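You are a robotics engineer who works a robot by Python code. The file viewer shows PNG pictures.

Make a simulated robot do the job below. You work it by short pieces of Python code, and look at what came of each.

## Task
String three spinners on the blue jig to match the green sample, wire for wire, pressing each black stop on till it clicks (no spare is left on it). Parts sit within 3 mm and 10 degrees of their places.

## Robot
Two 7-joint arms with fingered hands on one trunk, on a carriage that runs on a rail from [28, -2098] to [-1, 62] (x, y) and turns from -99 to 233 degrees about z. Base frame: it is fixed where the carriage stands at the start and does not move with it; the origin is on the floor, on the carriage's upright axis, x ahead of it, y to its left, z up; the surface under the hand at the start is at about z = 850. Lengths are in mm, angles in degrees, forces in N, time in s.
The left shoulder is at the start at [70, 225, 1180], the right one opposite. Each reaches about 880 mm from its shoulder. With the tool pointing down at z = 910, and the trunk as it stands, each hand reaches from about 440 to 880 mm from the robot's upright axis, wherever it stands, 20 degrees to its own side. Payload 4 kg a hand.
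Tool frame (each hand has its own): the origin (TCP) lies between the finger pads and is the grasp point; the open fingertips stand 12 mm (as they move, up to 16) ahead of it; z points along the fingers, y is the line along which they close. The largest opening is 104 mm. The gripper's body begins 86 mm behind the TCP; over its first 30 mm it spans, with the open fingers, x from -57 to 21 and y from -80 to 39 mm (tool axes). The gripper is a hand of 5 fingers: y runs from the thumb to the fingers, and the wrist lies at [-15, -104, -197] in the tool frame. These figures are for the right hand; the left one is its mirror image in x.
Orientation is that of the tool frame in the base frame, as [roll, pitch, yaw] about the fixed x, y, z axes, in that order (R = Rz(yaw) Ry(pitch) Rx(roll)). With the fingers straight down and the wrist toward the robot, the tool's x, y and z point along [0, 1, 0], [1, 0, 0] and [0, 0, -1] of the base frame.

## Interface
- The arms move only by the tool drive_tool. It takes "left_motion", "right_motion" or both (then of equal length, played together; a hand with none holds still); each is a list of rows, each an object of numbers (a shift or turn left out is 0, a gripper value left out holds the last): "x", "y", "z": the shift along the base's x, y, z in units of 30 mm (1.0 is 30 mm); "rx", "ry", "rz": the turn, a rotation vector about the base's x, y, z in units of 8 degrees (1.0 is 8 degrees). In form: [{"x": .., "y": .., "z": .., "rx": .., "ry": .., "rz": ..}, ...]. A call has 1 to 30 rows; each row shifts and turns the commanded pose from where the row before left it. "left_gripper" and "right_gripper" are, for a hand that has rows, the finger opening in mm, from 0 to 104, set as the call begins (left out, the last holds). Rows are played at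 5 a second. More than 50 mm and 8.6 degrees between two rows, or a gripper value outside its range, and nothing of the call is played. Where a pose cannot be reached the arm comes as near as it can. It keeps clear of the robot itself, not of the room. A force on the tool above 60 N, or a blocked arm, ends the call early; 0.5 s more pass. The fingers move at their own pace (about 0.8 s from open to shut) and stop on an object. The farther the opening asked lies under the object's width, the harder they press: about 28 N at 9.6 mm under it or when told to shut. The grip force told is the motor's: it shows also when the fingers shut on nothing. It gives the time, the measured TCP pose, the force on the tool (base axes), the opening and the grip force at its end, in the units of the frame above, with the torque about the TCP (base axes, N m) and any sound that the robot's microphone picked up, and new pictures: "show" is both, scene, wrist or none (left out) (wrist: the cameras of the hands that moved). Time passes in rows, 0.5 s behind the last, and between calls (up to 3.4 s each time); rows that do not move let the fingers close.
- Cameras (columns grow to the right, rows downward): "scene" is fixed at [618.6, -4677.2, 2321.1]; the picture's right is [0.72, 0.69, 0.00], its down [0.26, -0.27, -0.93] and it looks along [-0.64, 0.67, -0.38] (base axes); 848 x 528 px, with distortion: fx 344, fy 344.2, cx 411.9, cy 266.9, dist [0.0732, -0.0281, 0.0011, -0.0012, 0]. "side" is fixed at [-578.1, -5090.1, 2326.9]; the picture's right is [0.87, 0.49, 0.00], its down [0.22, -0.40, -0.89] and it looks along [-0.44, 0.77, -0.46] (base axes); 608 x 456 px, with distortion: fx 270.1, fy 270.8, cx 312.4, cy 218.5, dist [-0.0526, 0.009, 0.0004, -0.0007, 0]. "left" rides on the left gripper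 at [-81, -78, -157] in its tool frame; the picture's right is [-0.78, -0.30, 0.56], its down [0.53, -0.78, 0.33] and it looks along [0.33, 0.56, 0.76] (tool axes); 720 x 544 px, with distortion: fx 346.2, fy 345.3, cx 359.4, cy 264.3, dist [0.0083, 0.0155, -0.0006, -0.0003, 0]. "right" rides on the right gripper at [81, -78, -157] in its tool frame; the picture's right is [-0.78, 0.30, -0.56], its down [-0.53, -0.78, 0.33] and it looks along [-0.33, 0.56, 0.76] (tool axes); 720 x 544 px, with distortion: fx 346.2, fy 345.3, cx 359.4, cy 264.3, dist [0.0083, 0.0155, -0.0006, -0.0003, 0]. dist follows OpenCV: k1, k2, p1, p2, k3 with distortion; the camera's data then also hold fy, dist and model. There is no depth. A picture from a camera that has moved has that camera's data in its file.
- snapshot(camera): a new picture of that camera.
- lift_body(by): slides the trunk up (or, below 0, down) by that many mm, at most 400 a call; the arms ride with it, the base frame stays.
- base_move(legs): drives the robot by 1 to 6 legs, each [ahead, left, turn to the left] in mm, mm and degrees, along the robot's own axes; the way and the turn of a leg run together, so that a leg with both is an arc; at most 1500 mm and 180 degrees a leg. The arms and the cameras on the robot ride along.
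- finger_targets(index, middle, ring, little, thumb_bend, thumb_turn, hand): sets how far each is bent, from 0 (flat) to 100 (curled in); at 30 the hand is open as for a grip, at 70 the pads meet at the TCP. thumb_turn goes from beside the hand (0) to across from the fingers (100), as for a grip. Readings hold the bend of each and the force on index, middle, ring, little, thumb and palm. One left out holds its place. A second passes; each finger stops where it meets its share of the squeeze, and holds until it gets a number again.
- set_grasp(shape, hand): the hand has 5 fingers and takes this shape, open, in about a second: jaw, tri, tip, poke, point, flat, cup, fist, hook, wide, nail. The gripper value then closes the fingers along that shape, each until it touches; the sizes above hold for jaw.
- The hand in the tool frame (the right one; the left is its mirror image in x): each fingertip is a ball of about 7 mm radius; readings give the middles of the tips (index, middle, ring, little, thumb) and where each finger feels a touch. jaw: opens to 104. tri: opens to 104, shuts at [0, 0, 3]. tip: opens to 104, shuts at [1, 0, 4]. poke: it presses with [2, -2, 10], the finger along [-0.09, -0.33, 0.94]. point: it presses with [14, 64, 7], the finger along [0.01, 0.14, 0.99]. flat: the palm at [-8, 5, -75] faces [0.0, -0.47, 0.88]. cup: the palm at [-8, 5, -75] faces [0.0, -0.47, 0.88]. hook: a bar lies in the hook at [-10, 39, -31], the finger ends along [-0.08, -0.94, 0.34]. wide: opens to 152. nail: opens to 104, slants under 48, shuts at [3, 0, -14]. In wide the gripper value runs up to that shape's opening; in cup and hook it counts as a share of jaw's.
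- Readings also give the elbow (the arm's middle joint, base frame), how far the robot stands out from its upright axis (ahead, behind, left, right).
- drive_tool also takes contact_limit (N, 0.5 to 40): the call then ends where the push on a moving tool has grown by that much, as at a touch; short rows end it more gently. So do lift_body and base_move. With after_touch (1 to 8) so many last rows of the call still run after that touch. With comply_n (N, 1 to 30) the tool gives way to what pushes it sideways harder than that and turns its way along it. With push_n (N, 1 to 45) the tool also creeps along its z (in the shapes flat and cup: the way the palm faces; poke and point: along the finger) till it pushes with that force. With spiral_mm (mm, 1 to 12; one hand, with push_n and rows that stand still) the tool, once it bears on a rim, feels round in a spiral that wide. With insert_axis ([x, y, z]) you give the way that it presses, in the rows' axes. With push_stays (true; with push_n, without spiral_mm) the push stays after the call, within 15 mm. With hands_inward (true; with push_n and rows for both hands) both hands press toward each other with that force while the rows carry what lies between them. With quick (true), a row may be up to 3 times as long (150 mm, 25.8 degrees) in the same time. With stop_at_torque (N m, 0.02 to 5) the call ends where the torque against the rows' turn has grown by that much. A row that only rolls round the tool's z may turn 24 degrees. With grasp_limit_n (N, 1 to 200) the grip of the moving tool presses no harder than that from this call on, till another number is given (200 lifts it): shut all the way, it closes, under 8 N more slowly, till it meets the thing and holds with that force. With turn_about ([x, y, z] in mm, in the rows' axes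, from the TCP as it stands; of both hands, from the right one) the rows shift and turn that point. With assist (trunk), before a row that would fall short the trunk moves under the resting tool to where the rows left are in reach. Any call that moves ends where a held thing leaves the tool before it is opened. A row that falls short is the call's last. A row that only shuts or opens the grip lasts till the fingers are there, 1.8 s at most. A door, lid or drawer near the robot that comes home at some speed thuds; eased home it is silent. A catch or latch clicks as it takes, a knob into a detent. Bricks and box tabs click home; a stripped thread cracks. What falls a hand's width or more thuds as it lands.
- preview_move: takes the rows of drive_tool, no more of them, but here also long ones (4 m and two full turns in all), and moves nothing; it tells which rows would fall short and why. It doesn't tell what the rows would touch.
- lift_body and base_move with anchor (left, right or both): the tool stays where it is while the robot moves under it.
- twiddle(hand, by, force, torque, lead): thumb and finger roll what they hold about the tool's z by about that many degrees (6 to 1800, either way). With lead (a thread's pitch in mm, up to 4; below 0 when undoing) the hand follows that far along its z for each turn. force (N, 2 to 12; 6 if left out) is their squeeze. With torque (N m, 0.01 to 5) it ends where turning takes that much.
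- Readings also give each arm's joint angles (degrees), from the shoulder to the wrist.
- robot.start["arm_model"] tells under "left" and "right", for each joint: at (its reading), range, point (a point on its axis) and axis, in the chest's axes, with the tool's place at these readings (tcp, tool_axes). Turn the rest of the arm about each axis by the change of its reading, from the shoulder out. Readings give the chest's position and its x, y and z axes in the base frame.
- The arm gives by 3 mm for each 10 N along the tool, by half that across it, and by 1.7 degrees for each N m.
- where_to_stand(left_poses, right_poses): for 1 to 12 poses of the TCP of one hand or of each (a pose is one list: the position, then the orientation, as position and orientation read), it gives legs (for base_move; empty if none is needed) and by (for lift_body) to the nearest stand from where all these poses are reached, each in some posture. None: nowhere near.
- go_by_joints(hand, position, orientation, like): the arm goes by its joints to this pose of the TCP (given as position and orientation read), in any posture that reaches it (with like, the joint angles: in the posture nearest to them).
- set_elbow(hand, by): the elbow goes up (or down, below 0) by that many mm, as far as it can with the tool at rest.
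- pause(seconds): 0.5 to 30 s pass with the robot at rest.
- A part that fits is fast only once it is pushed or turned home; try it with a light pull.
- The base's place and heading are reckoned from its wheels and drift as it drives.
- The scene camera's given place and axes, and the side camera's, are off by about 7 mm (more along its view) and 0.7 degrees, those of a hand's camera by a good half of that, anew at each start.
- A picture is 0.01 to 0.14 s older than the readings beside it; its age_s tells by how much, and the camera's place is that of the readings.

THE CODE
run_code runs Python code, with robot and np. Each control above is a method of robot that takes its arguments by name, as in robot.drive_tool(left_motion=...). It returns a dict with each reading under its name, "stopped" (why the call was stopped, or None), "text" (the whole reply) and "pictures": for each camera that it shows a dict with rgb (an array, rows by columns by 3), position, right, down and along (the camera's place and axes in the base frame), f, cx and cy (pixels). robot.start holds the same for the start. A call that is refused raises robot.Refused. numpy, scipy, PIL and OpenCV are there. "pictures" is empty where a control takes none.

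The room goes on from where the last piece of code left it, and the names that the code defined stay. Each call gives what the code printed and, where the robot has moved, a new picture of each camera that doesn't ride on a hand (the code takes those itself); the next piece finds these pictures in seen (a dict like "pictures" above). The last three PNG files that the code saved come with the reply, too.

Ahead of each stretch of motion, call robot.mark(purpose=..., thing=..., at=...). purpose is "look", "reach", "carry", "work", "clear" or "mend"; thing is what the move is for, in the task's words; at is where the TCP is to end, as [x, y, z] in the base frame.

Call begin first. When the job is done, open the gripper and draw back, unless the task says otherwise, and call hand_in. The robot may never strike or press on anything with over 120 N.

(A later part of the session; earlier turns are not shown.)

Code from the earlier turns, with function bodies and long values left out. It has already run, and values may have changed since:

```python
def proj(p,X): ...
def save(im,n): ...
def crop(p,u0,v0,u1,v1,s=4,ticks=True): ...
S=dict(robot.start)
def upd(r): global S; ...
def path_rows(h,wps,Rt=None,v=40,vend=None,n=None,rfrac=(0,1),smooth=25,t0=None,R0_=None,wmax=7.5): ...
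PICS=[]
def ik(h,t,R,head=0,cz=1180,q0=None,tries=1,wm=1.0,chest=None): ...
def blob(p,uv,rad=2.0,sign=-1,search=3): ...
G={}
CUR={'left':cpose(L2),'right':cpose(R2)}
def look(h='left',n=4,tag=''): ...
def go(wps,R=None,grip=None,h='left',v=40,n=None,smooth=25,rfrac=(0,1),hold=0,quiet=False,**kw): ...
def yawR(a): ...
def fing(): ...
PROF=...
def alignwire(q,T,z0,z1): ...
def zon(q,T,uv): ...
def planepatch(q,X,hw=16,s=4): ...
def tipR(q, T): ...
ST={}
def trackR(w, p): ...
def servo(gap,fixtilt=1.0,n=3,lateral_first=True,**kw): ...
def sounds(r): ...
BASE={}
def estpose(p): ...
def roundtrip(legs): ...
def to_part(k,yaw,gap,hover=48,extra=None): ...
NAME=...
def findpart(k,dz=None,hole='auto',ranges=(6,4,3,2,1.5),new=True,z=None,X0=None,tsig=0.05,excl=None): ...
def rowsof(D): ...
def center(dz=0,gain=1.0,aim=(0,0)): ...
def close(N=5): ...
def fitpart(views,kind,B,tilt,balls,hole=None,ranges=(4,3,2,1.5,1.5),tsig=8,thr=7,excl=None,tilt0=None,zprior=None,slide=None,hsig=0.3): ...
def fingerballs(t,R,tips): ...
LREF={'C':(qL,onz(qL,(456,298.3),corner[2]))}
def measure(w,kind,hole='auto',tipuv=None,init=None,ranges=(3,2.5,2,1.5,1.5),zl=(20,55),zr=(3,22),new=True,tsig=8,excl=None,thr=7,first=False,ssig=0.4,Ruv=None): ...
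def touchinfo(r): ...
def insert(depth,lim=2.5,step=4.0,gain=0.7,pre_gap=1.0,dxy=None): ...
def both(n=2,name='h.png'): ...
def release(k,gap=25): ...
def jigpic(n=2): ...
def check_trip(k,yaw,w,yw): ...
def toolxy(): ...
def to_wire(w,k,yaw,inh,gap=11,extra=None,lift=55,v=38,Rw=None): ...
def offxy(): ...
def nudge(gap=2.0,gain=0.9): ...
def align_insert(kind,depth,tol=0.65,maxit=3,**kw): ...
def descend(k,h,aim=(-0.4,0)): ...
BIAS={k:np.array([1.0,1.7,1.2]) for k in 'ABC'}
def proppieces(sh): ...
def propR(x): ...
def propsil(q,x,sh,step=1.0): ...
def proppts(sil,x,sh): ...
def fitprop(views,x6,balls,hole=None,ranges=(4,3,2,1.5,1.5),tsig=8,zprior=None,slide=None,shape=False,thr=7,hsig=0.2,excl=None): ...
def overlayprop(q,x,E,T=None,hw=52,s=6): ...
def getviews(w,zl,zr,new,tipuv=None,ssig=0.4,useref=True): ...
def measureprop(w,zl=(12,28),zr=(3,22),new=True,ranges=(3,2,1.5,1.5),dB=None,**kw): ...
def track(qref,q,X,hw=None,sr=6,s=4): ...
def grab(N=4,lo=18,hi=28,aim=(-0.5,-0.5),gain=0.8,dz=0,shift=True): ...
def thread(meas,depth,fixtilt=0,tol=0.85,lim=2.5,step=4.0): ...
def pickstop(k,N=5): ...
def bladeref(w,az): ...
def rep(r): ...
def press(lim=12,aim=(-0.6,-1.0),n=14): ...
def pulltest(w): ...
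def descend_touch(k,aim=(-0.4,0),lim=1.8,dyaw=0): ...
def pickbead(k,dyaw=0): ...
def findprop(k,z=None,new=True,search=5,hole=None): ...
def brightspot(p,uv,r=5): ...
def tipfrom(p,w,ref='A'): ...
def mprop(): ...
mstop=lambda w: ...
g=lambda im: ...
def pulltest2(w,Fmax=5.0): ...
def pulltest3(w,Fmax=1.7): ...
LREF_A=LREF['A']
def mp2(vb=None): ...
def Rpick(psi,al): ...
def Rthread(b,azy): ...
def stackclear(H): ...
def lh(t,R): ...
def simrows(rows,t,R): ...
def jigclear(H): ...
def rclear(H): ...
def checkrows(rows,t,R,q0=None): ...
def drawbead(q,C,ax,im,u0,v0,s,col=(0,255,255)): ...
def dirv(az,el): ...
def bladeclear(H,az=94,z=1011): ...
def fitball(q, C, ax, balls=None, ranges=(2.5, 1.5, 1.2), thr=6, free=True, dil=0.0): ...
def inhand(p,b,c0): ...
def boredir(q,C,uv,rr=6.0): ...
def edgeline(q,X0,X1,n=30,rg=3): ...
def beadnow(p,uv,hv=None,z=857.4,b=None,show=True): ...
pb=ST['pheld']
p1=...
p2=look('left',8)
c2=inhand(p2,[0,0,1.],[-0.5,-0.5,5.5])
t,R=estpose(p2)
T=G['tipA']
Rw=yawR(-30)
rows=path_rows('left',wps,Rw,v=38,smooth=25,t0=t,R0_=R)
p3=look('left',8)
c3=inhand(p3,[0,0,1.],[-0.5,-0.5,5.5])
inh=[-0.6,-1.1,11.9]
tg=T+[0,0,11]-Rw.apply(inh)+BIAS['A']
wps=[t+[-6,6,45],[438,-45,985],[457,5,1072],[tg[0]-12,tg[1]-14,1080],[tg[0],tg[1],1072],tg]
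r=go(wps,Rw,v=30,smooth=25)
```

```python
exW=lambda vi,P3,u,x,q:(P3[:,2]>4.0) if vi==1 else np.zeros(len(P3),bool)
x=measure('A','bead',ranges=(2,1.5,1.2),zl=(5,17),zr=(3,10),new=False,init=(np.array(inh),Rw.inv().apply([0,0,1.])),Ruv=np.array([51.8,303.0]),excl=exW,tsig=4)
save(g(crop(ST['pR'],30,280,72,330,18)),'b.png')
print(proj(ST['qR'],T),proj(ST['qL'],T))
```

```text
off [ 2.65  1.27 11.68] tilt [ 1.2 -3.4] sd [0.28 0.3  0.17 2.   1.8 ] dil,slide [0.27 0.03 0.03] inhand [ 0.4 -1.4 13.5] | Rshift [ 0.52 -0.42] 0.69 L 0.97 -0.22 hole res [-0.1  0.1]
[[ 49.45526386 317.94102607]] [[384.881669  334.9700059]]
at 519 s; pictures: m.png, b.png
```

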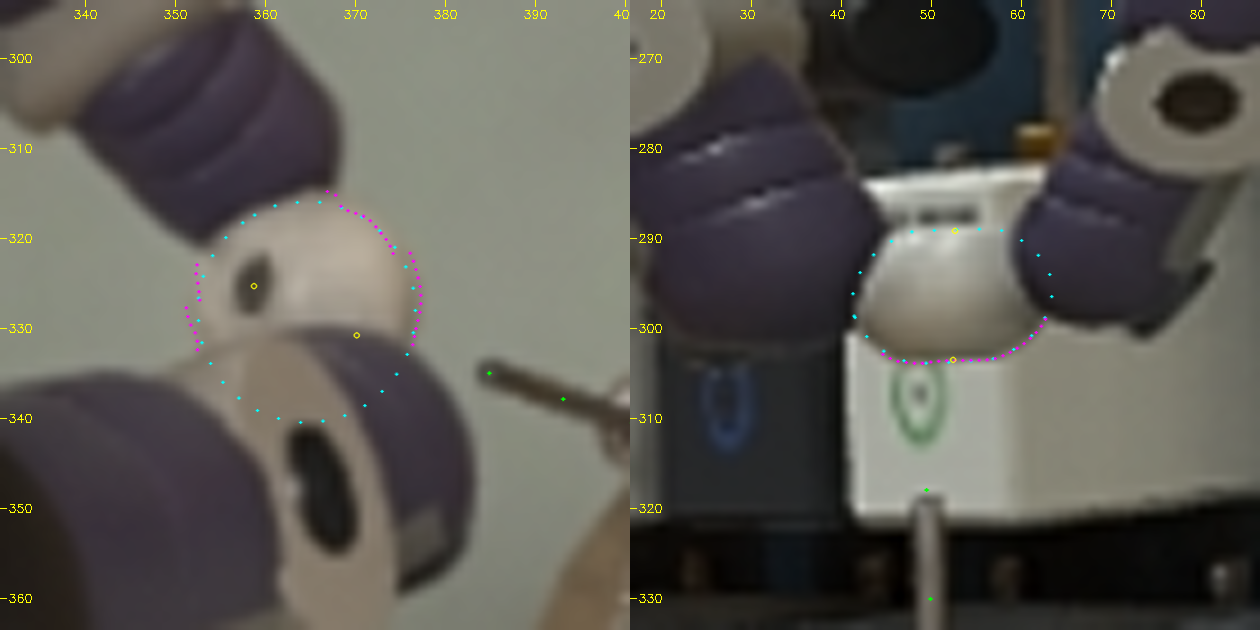

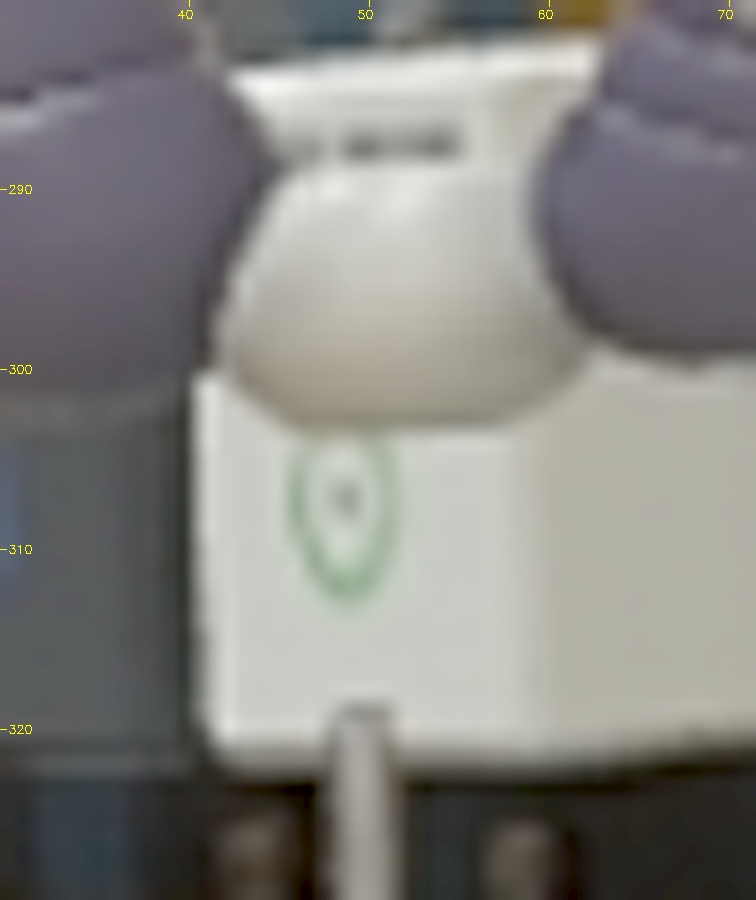

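```python
def mW(): return measure('A','bead',ranges=(2,1.5,1.2),zl=(11,18),zr=(3,10),excl=exW,tsig=4)
o=offxy().copy(); x=ST['x']; tl,Rl=ST['tl'],ST['Rl']; tgt=T+np.r_[0.15*o[:2],2.5]; CUR['left']=(tl,Rl)
go([tgt-(x[:3]-tl)],Rl,n=3,quiet=True); fing()
x=mW(); save(g(np.hstack([crop(ST['pL'],345,305,405,355,12),crop(ST['pR'],25,285,75,335,12)])),'b.png')
```

```text
{'left_touch': [[-1.3, 5.1, 5.6], None, None, None, [0.1, -6.4, 4.4]]}
tips [-1.0, 8.7, 3.6] [0.1, -12.0, 2.9] fF [4.0, 0.1, 0.0, 0.0, 4.1, 0.1] gap 4.6 gripF 2.7 F [0.2, -0.2, 0.0]
off [ 0.08 -0.41  0.63] tilt [ 2. -4.] sd [0.32 0.36 0.22 2.4  2.  ] dil,slide [ 0.19  0.08 -0.58] inhand [ 0.8 -1.7 13.6] | Rshift [ 0.66 -0.48] 0.67 L 0.97 0.34 hole res [0.1 0.1]
at 520 s; pictures: scene, side, m.png, b.png
```

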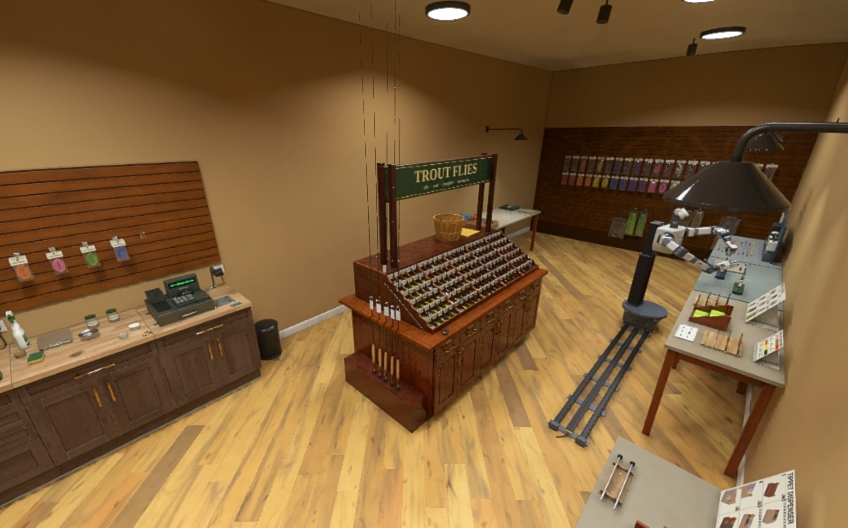

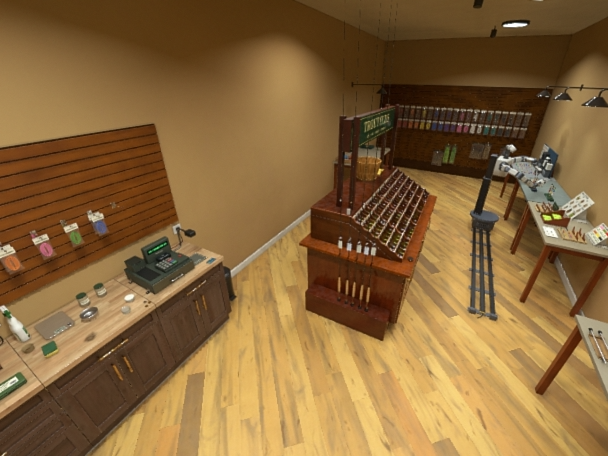

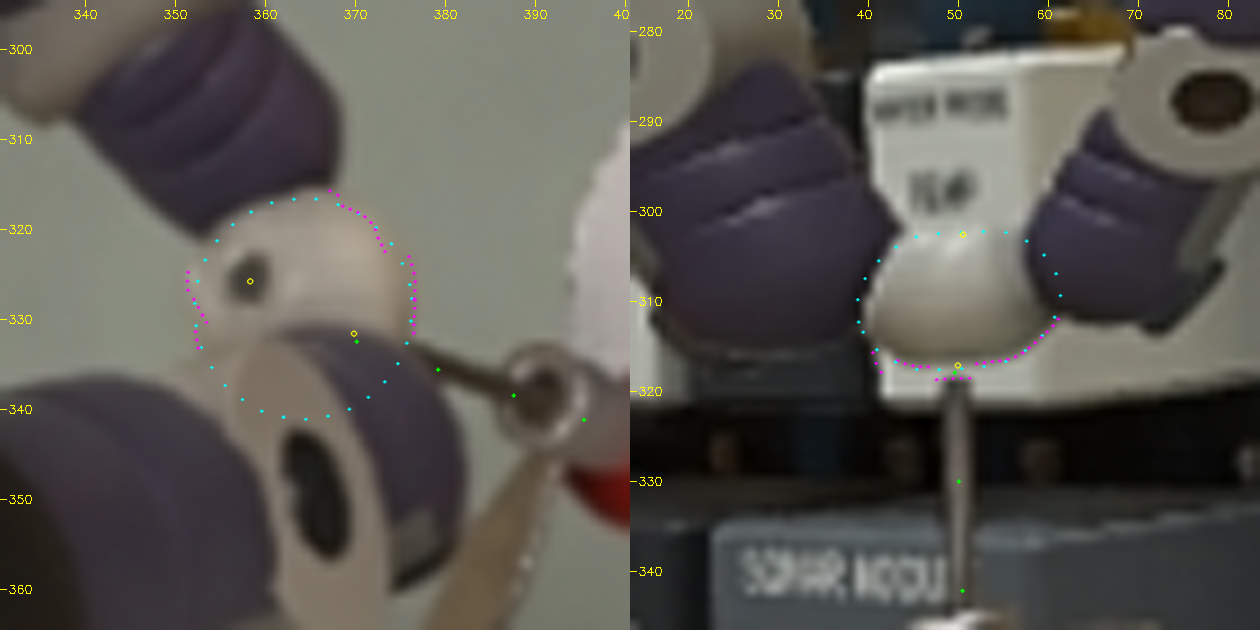

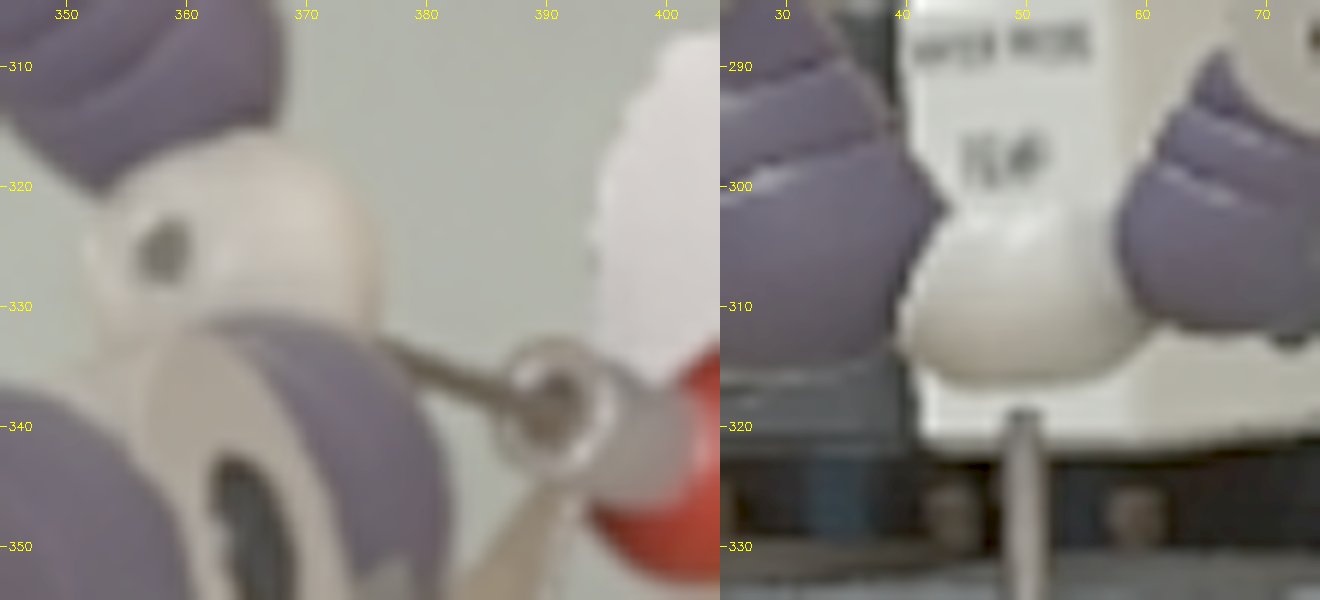

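```python
r=insert(14.5,dxy=[0,0.1],lim=2.5,step=3.5)
```

```text
left t 521.3 stop None pos [539.7, 87.4, 1036.0] ori [180.0, -0.1, 60.2] F [0.7, 0.6, -0.4] gap 4.6 gripF 3.2
([], None)
tips [-1.0, 8.7, 3.6] [0.1, -12.0, 2.9] fF [4.0, 0.0, 0.0, 0.0, 4.0, 0.0] gap 4.6 gripF 3.2 F [0.7, 0.6, -0.4]
at 521 s; pictures: scene, side, h.png
```

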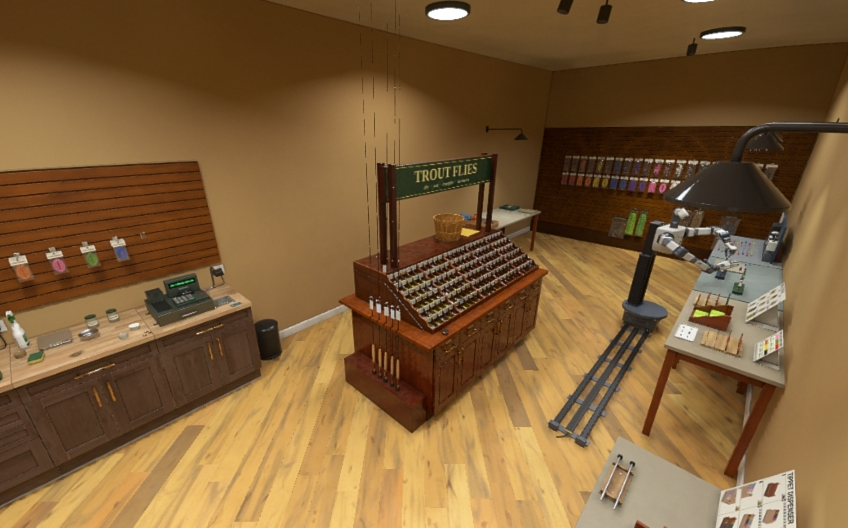

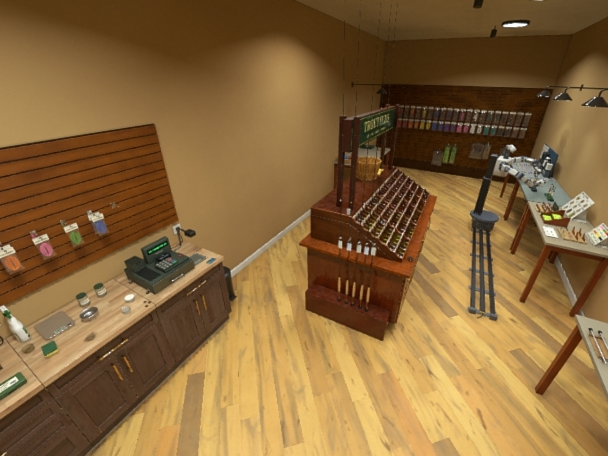

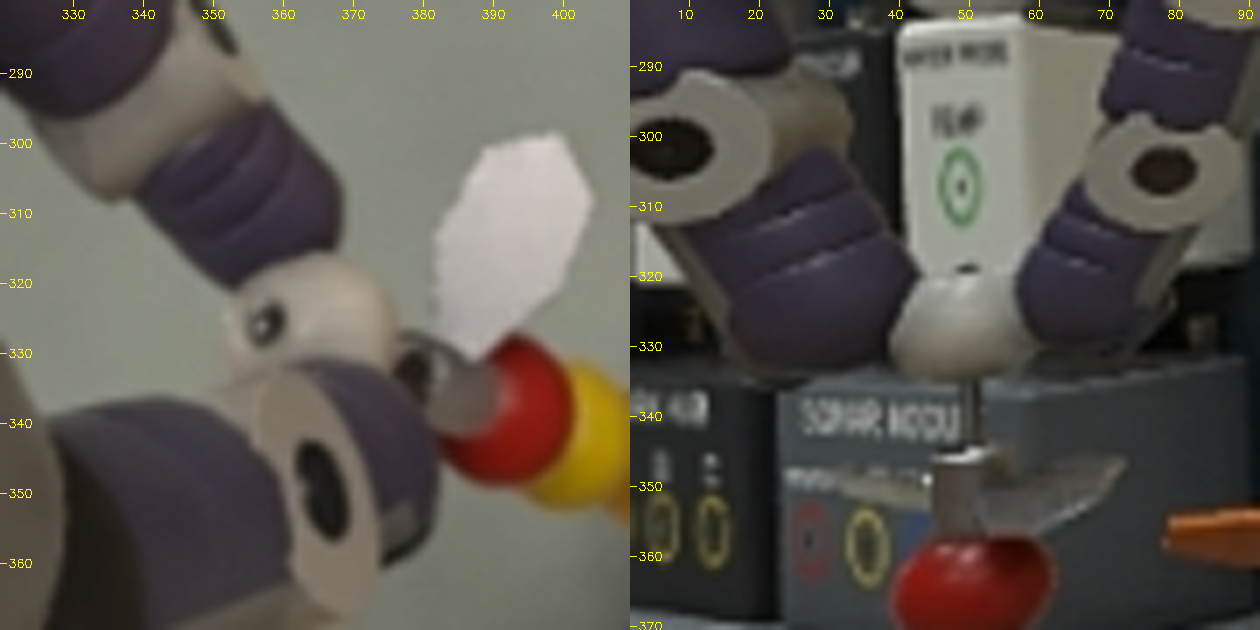

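```python
release('wb',gap=25); both()
print(BASE['stop_f'],NAME['stop_f'])
qn=np.array(S['left_joint angles'])
for yaw in (-60,-70,-80,-90):
    check_trip('stop_f',yaw,'A',-30); qq,e,m,el=ik('left',BASE['stop_f']+[0,0,12],yawR(yaw),head=-12,q0=qn); print(round(e,1),round(m),qq.round())
```

```text
released ([], None) []
[693.38149642 491.05799011 862.3       ] black stop
trip stop_f -60 left hand would fall short: row 4, 5 (row 4: the arm is stretched; short by 49.0 mm and 0.0 degrees; another posture of the arm reaches the last pose; with assist the robot looks for a place from which the rows are in reach)
7.3 5 [ 76.  50. -81.   7. 128. -83. -97.]
trip stop_f -70 left hand would fall short: row 3, 4, 5 (row 3: the arm is stretched; short by 22.0 mm and 1.0 degrees; another posture of the arm reaches the last pose; with assist the robot looks for a place from which the rows are in reach)
21.1 5 [  77.   50.  -87.    7.  132.  -87. -105.]
trip stop_f -80 left hand would fall short: row 3, 4, 5 (row 3: the arm is stretched; short by 42.0 mm and 3.0 degrees; another posture of the arm reaches the last pose; with assist the robot looks for a place from which the rows are in reach)
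34.0 5 [  78.   49.  -92.    7.  134.  -91. -113.]
trip stop_f -90 left hand would fall short: row 3, 4, 5, 6 (row 3: the arm is stretched; short by 61.0 mm and 5.0 degrees; another posture of the arm reaches the last pose; with assist the robot looks for a place from which the rows are in reach)
45.8 5 [  78.   48.  -95.    7.  134.  -95. -121.]
at 523 s; pictures: scene, side, h.png
```

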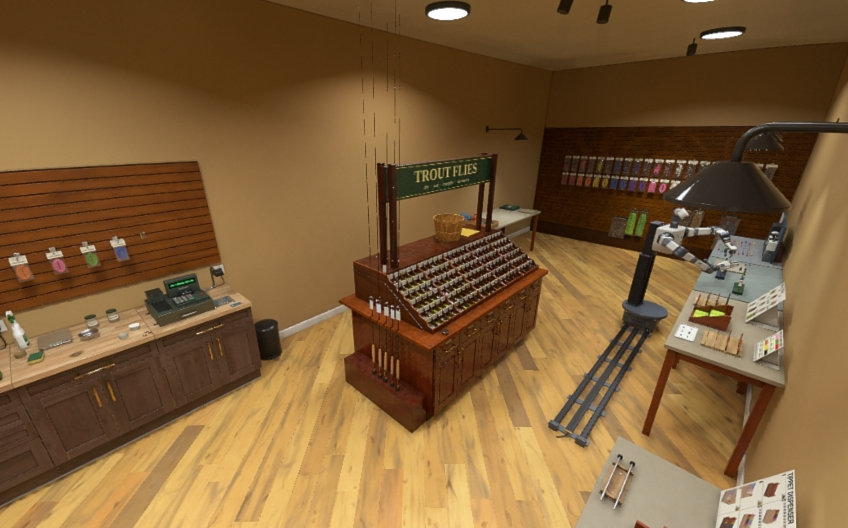

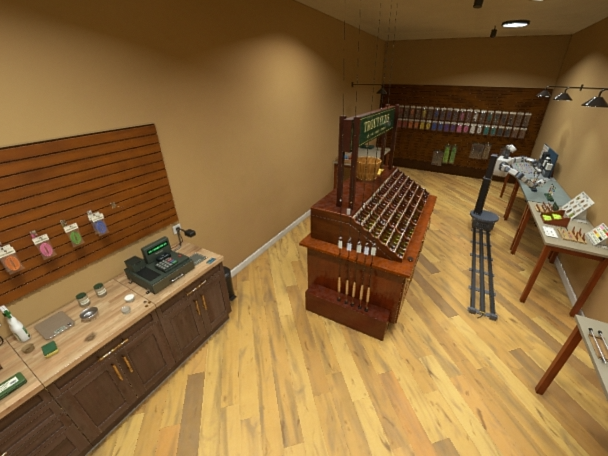

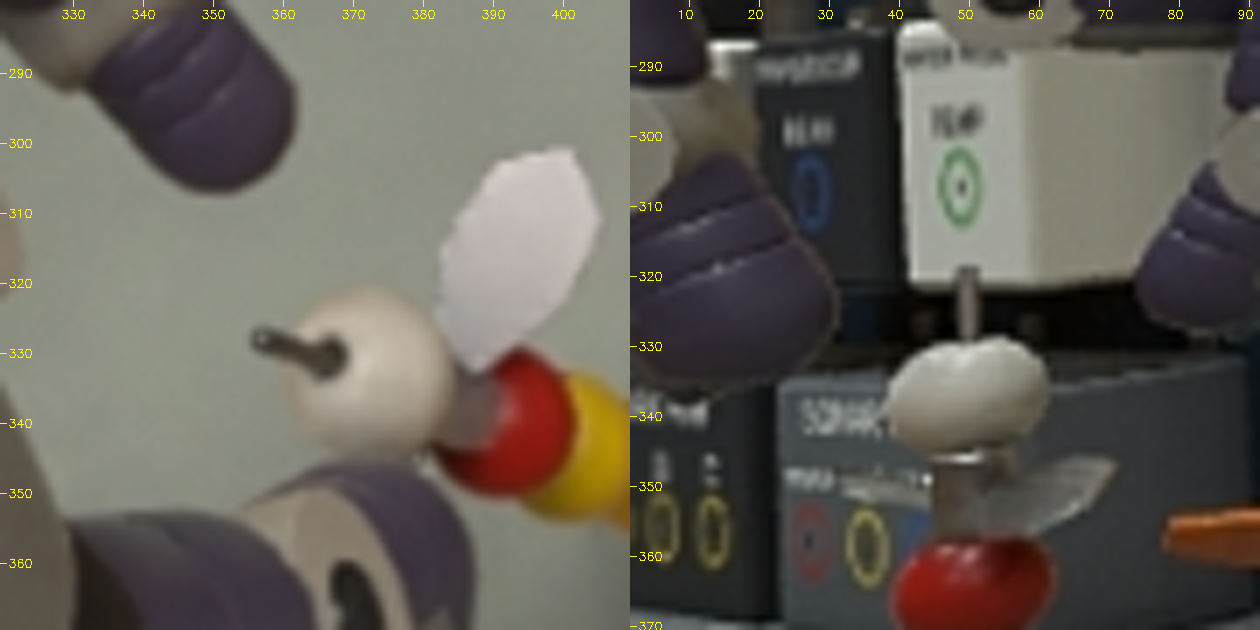

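```python
for yaw in (-40,-30,-20,-10,0,20,50,65):
    check_trip('stop_f',yaw,'A',-30); qq,e,m,el=ik('left',BASE['stop_f']+[0,0,12],yawR(yaw),head=-12,q0=qn); print(round(e,1),round(m),qq.round())
print(PROF['stop'])
```

```text
trip stop_f -40 every row is in reach
0.0 38 [ 71.  66. -81.  40. 126. -60. -67.]
trip stop_f -30 every row is in reach
0.0 43 [ 71.  70. -83.  49. 121. -51. -53.]
trip stop_f -20 every row is in reach
0.0 50 [ 72.  73. -85.  57. 114. -44. -36.]
trip stop_f -10 every row is in reach
0.0 60 [ 73.  75. -87.  63. 103. -40. -16.]
trip stop_f 0 every row is in reach
0.0 58 [ 74.  76. -89.  67.  89. -38.   5.]
trip stop_f 20 every row is in reach
0.0 56 [ 76.  75. -91.  73.  66. -45.  43.]
trip stop_f 50 every row is in reach
0.0 51 [ 77.  70. -90.  73.  52. -64.  78.]
trip stop_f 65 every row is in reach
0.0 41 [ 76.  65. -89.  69.  51. -74.  90.]
[(0, 5.7), (11.5, 5.7), (14, 3.0)]
at 523 s; pictures: scene, side
```

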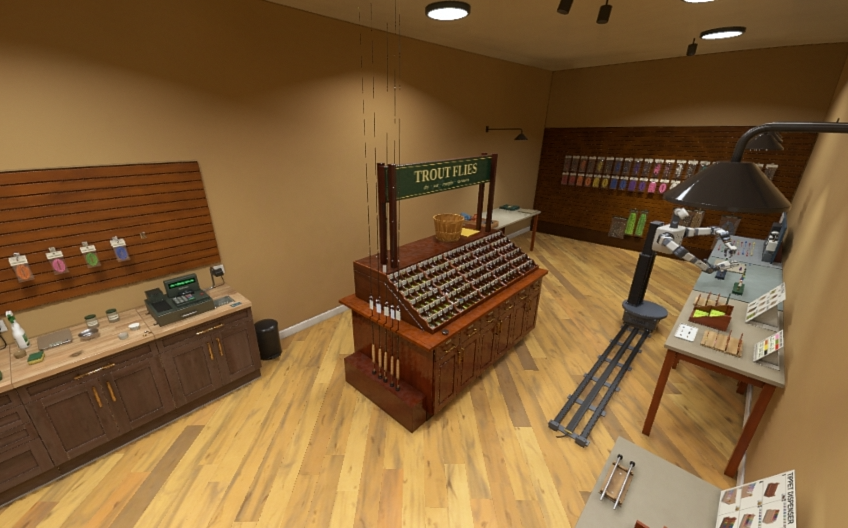

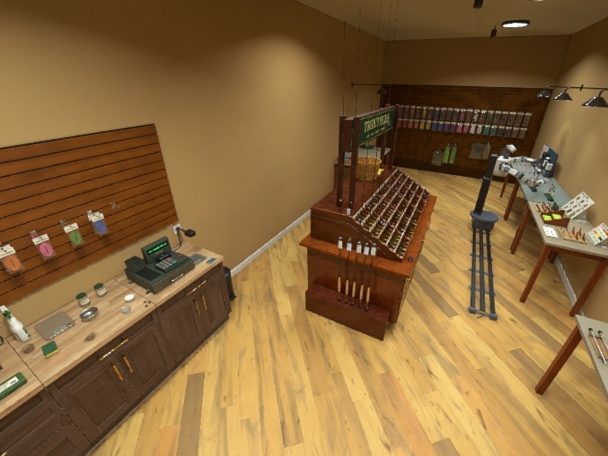

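```python
r=to_part('stop_f',10,23,hover=36); x=findpart('stop_f',hole=None); save(ST['pL']['rgb'],'a.png')
```

```text
left t 526.1 stop None pos [692.0, 491.0, 896.0] ori [-180.0, -0.2, 99.7] F [-0.4, -0.2, -0.9] gap 22.7 gripF 0.0
[80.3, 77.3, -93.2, 72.3, 77.1, -42.4, 24.2]
stop_f at [694.82 491.64 862.3 ] tilt [-0. -0.] d(prev) [1.4 0.6] tool [-0.47  2.84 34.9 ] tcp [691.9 491.6 897.2] rot [ 0.1 -0.   9.5] dil 0.07 hole res None
at 526 s; pictures: scene, side, m.png, a.png
```

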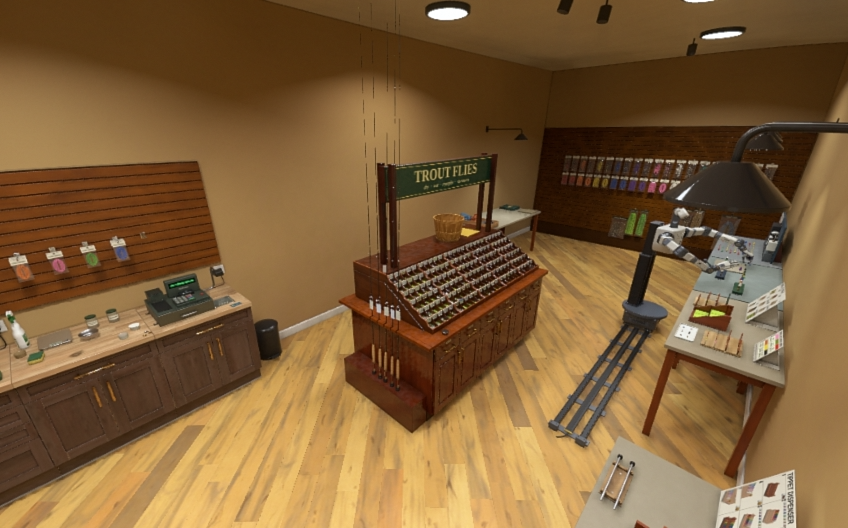

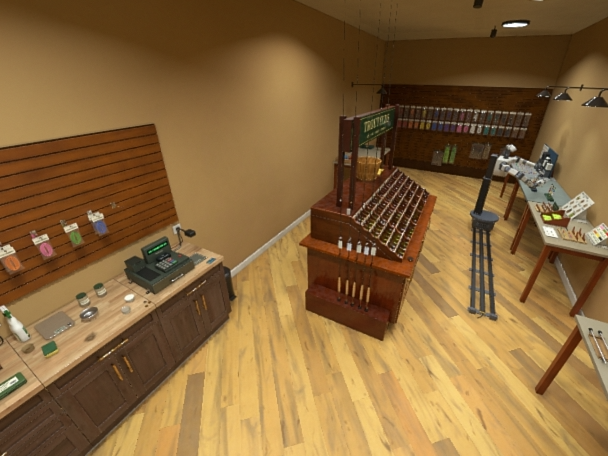

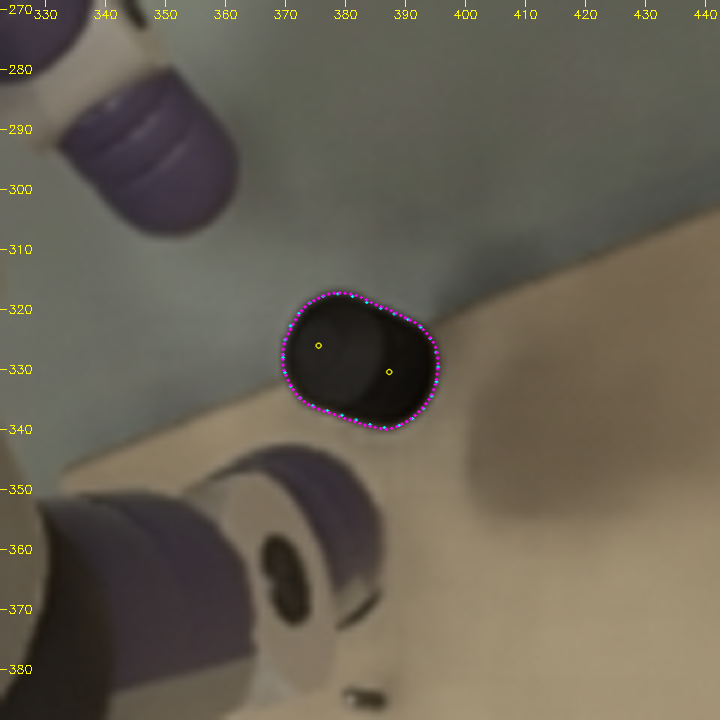

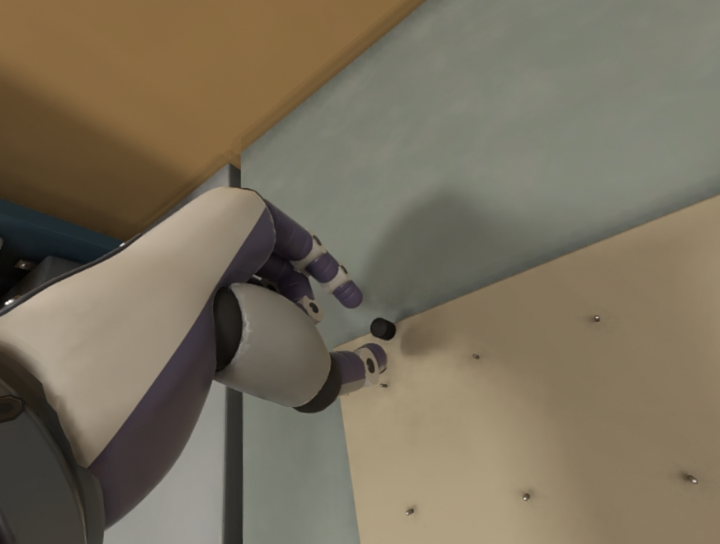

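```python
k='stop_f'; r=descend_touch(k,aim=(-0.5,-0.3))
x=findpart(k,z=BASE[k][2]+11.7,hole=None,ranges=(4,3,2,1.5)); print(toolxy())
```

```text
([], "stopped in row 9 (left hand): the force on the tool changed by as much as was asked; the commanded pose now lies on the row's line, as far along as the tool got") [695.1, 492.2, 874.0] None
tips [0.7, 19.8, 3.6] [-0.5, -19.4, 3.0] fF [0.0, 0.0, 0.1, 0.0, 0.1, 0.0] gap 23.0 gripF 0.1 F [-0.2, 0.1, 0.2]
stop_f at [694.5  491.25 862.3 ] tilt [-0. -0.] d(prev) [-0.3 -0.4] tool [-0.33 -1.19 11.7 ] tcp [695.6 491.8 874. ] rot [0.1 0.  9.5] dil 0.02 hole res None
[-0.33469058 -1.19184635 11.70047499]
at 529 s; pictures: scene, side, m.png
```

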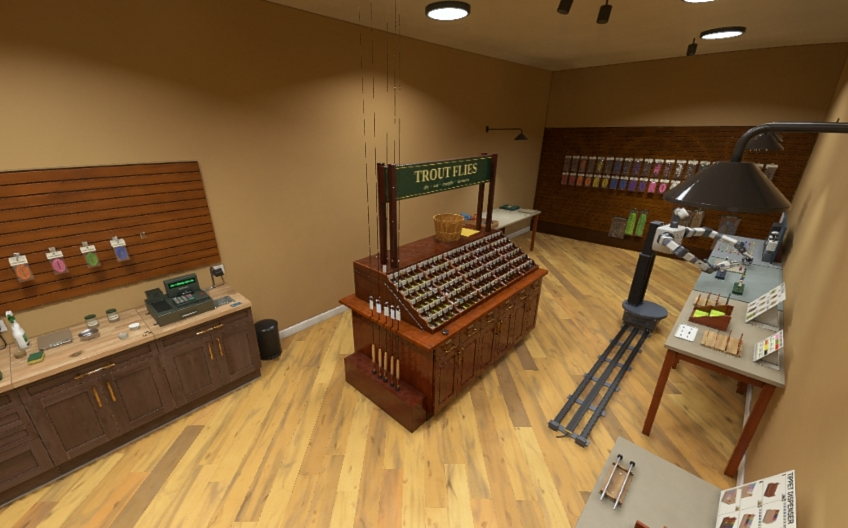

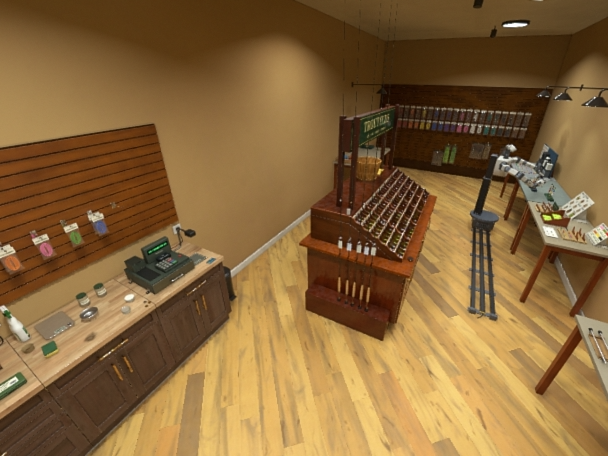

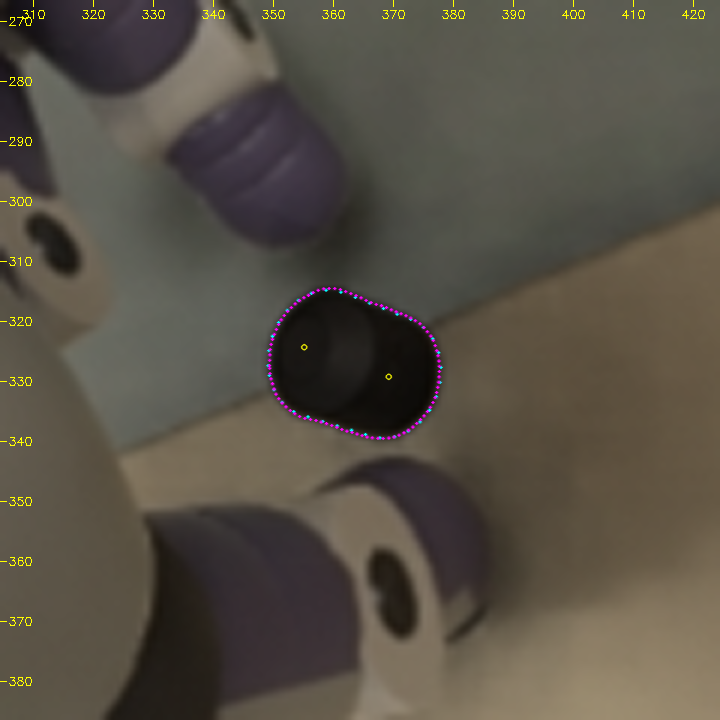

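```python
ok=grab(5,dz=0.5,lo=16)
if ok:
    LREF['A']=LREF_A
    okw=to_wire('A','stop_f',-30,[-0.4,-0.3,12.2]); print(S.get('left_touch'))
    x=measure('A','stop',hole=None,zl=(1,5),zr=(2,7),ssig=.3,ranges=(3,2,1.5,1.2))
```

```text
tips [-1.1, 10.9, 3.7] [0.1, -11.7, 3.1] fF [5.1, 0.0, 0.0, 0.1, 5.1, 0.0] gap 5.6 gripF 5.2 F [-0.5, 0.1, -0.2]
touch [[0.3, 6.2, 3.3], None, None, None, [-0.3, -6.2, 2.1]] t 530.3
span 22.6 mid -0.4 ok True
left t 534.2 stop None pos [541.4, 90.0, 1058.9] ori [180.0, 0.0, 60.2] F [-0.1, 0.2, -0.2] gap 8.0 gripF 4.9
{'left_touch': [[-0.8, 5.7, 4.4], None, None, None, [-0.3, -5.4, 2.6]]}
[96.7, 61.5, -82.8, 122.1, 73.8, -72.6, 45.7]
tips [-2.1, 10.2, 3.4] [0.1, -11.7, 3.1] fF [5.1, 0.0, 0.0, 0.0, 5.1, 0.0] gap 8.0 gripF 4.9 F [-0.1, 0.2, -0.2]
[[-0.8, 5.7, 4.4], None, None, None, [-0.3, -5.4, 2.6]]
off [ 1.66  1.5  10.91] tilt [-3.  -2.4] sd [0.2  0.15 0.09 1.61 1.22] dil,slide [0.08 1.   0.16] inhand [ 0.1 -0.5 12.1] | Rshift [ 0.9  -0.42] 0.86 L 0.97 0.07 hole res None
at 534 s; pictures: scene, side, g.png, m.png
```

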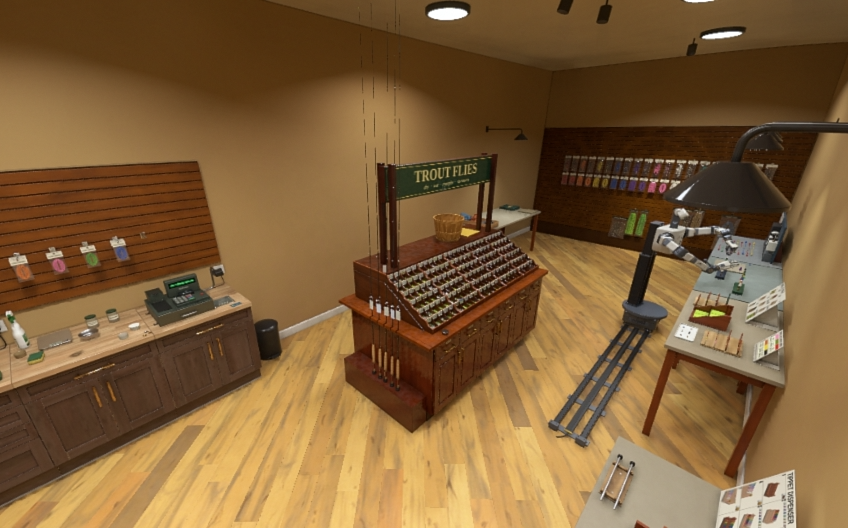

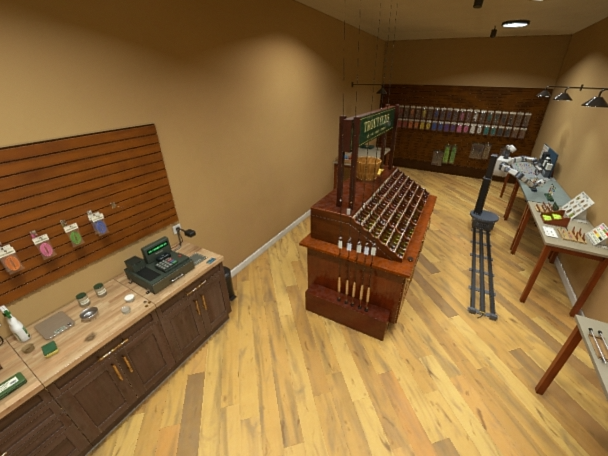

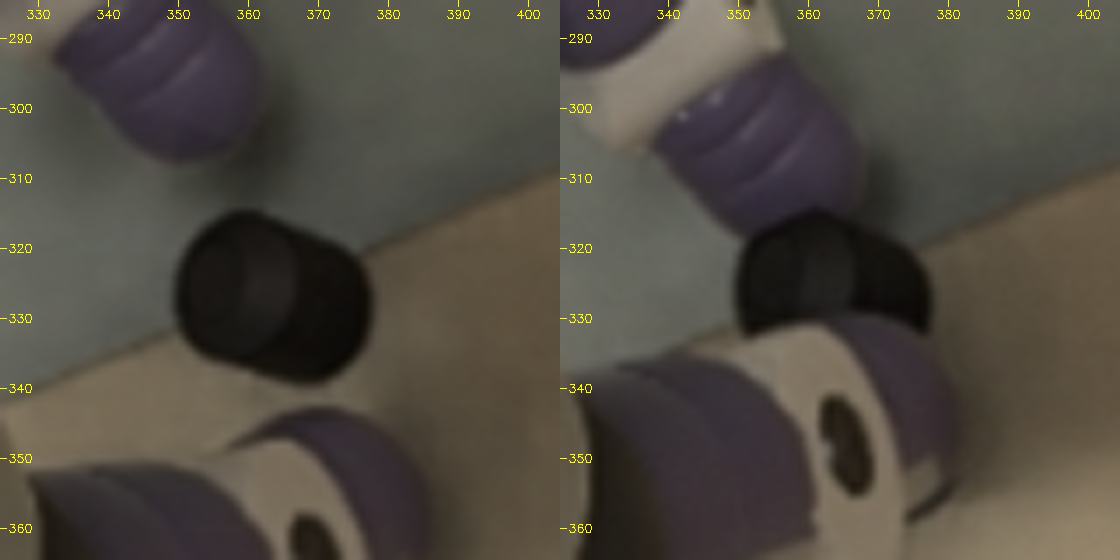

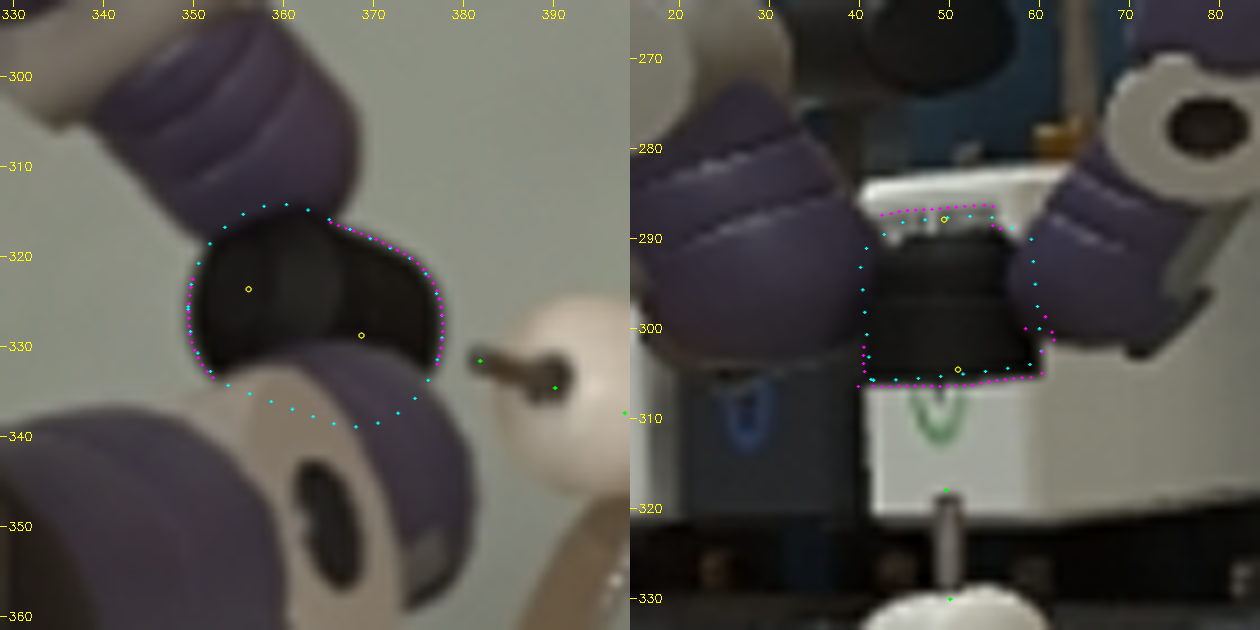

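```python
exS=lambda vi,P3,u,x,q:((P3[:,2]>3.5)|(u[:,0]<43)) if vi==1 else np.zeros(len(P3),bool)
x=measure('A','stop',hole=None,zl=(1,5),zr=(2,7),ssig=.3,ranges=(1.8,1.5,1.2),new=False,excl=exS,tsig=3,init=(np.array([0.3,-0.3,12.9]),yawR(-30).inv().apply([0,0,1.])))
save(g(crop(ST['pR'],30,280,72,335,16)),'b.png')
```

```text
off [1.75 1.46 9.81] tilt [ 0.1 -0.9] sd [0.23 0.15 0.19 1.53 1.2 ] dil,slide [-0.01  0.   -0.2 ] inhand [ 0.4 -0.2 13.2] | Rshift [ 0.9  -0.42] 0.86 L 0.97 0.07 hole res None
at 534 s; pictures: m.png, b.png
```

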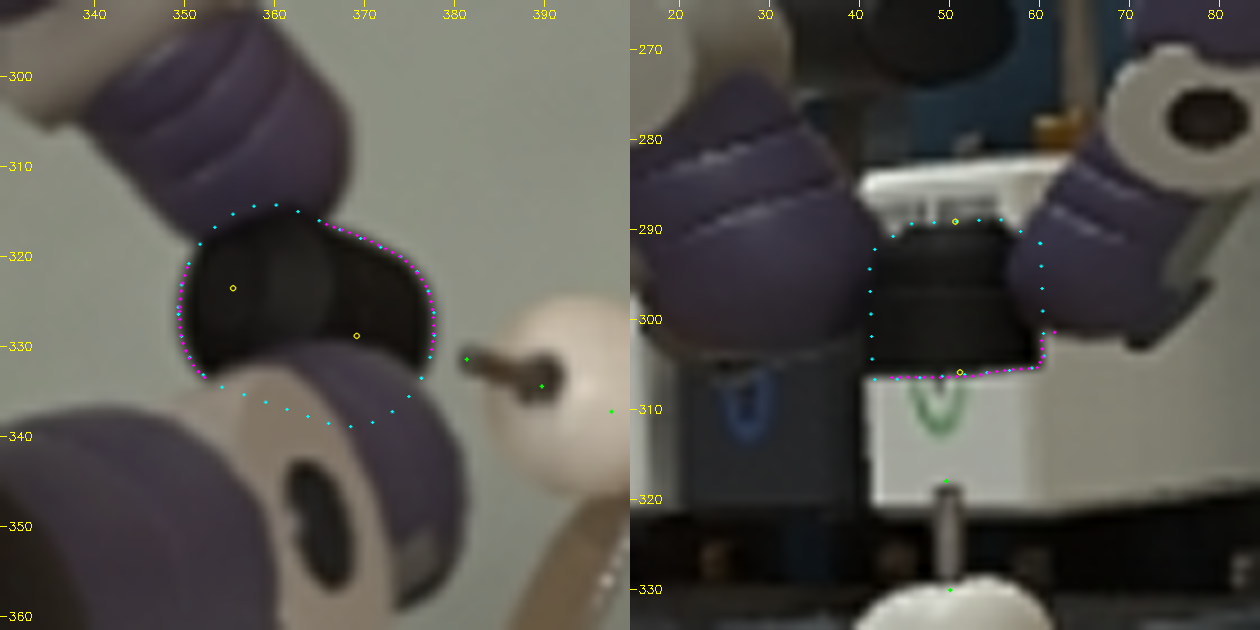

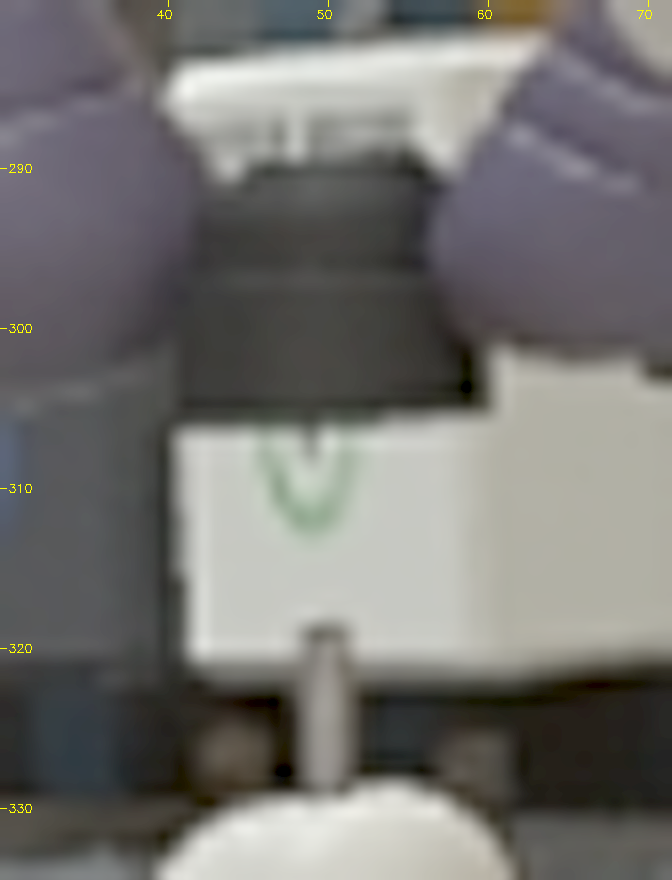

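```python
qA=ST['qL']; d_=dirv(274,0); REFB=(qA,np.r_[T[:2]+21*d_[:2],1009.5]); print(proj(qA,REFB[1]))
o=offxy().copy(); x=ST['x']; tl,Rl=ST['tl'],ST['Rl']; tgt=T+np.r_[0.1*o[:2],2.8]; CUR['left']=(tl,Rl)
go([tgt-(x[:3]-tl)],Rl,n=3,quiet=True); fing()
ih=ST['inhand']
def mS(new=True): return measure('A','stop',hole=None,zl=None,zr=(2,7),ssig=.3,ranges=(1.8,1.5,1.2),excl=exS,tsig=2,new=new,init=ih)
x=mS(); LREF['A']=REFB; x=mS(False)
save(g(np.hstack([crop(ST['pL'],345,295,420,355,10),crop(ST['pR'],25,285,75,335,12)])),'b.png')
```

```text
[[417.82922689 310.33357353]]
{'left_touch': [[-0.2, 5.1, 4.8], None, None, None, [0.1, -5.9, 3.0]]}
tips [-0.4, 9.6, 3.7] [0.1, -11.7, 3.1] fF [3.6, 0.0, 0.1, 0.0, 3.6, 0.0] gap 7.3 gripF 3.1 F [0.1, 0.4, 0.5]
off [-0.35 -0.21  3.97] tilt [-0.2 -0.5] sd [0.19 0.14 0.19 1.4  1.15] dil,slide [-0.06  0.    0.08] inhand [ 0.3 -0.7 12.6] | Rshift [ 0.67 -0.47] 0.75 L 0.97 0 hole res None
off [-0.45 -0.49  3.97] tilt [-0.2 -0.4] sd [0.19 0.14 0.19 1.41 1.15] dil,slide [-0.08  0.    0.07] inhand [ 0.4 -0.6 12.7] | Rshift [ 0.67 -0.47] 0.75 L 0.96 0 hole res None
at 535 s; pictures: scene, side, m.png, b.png
```

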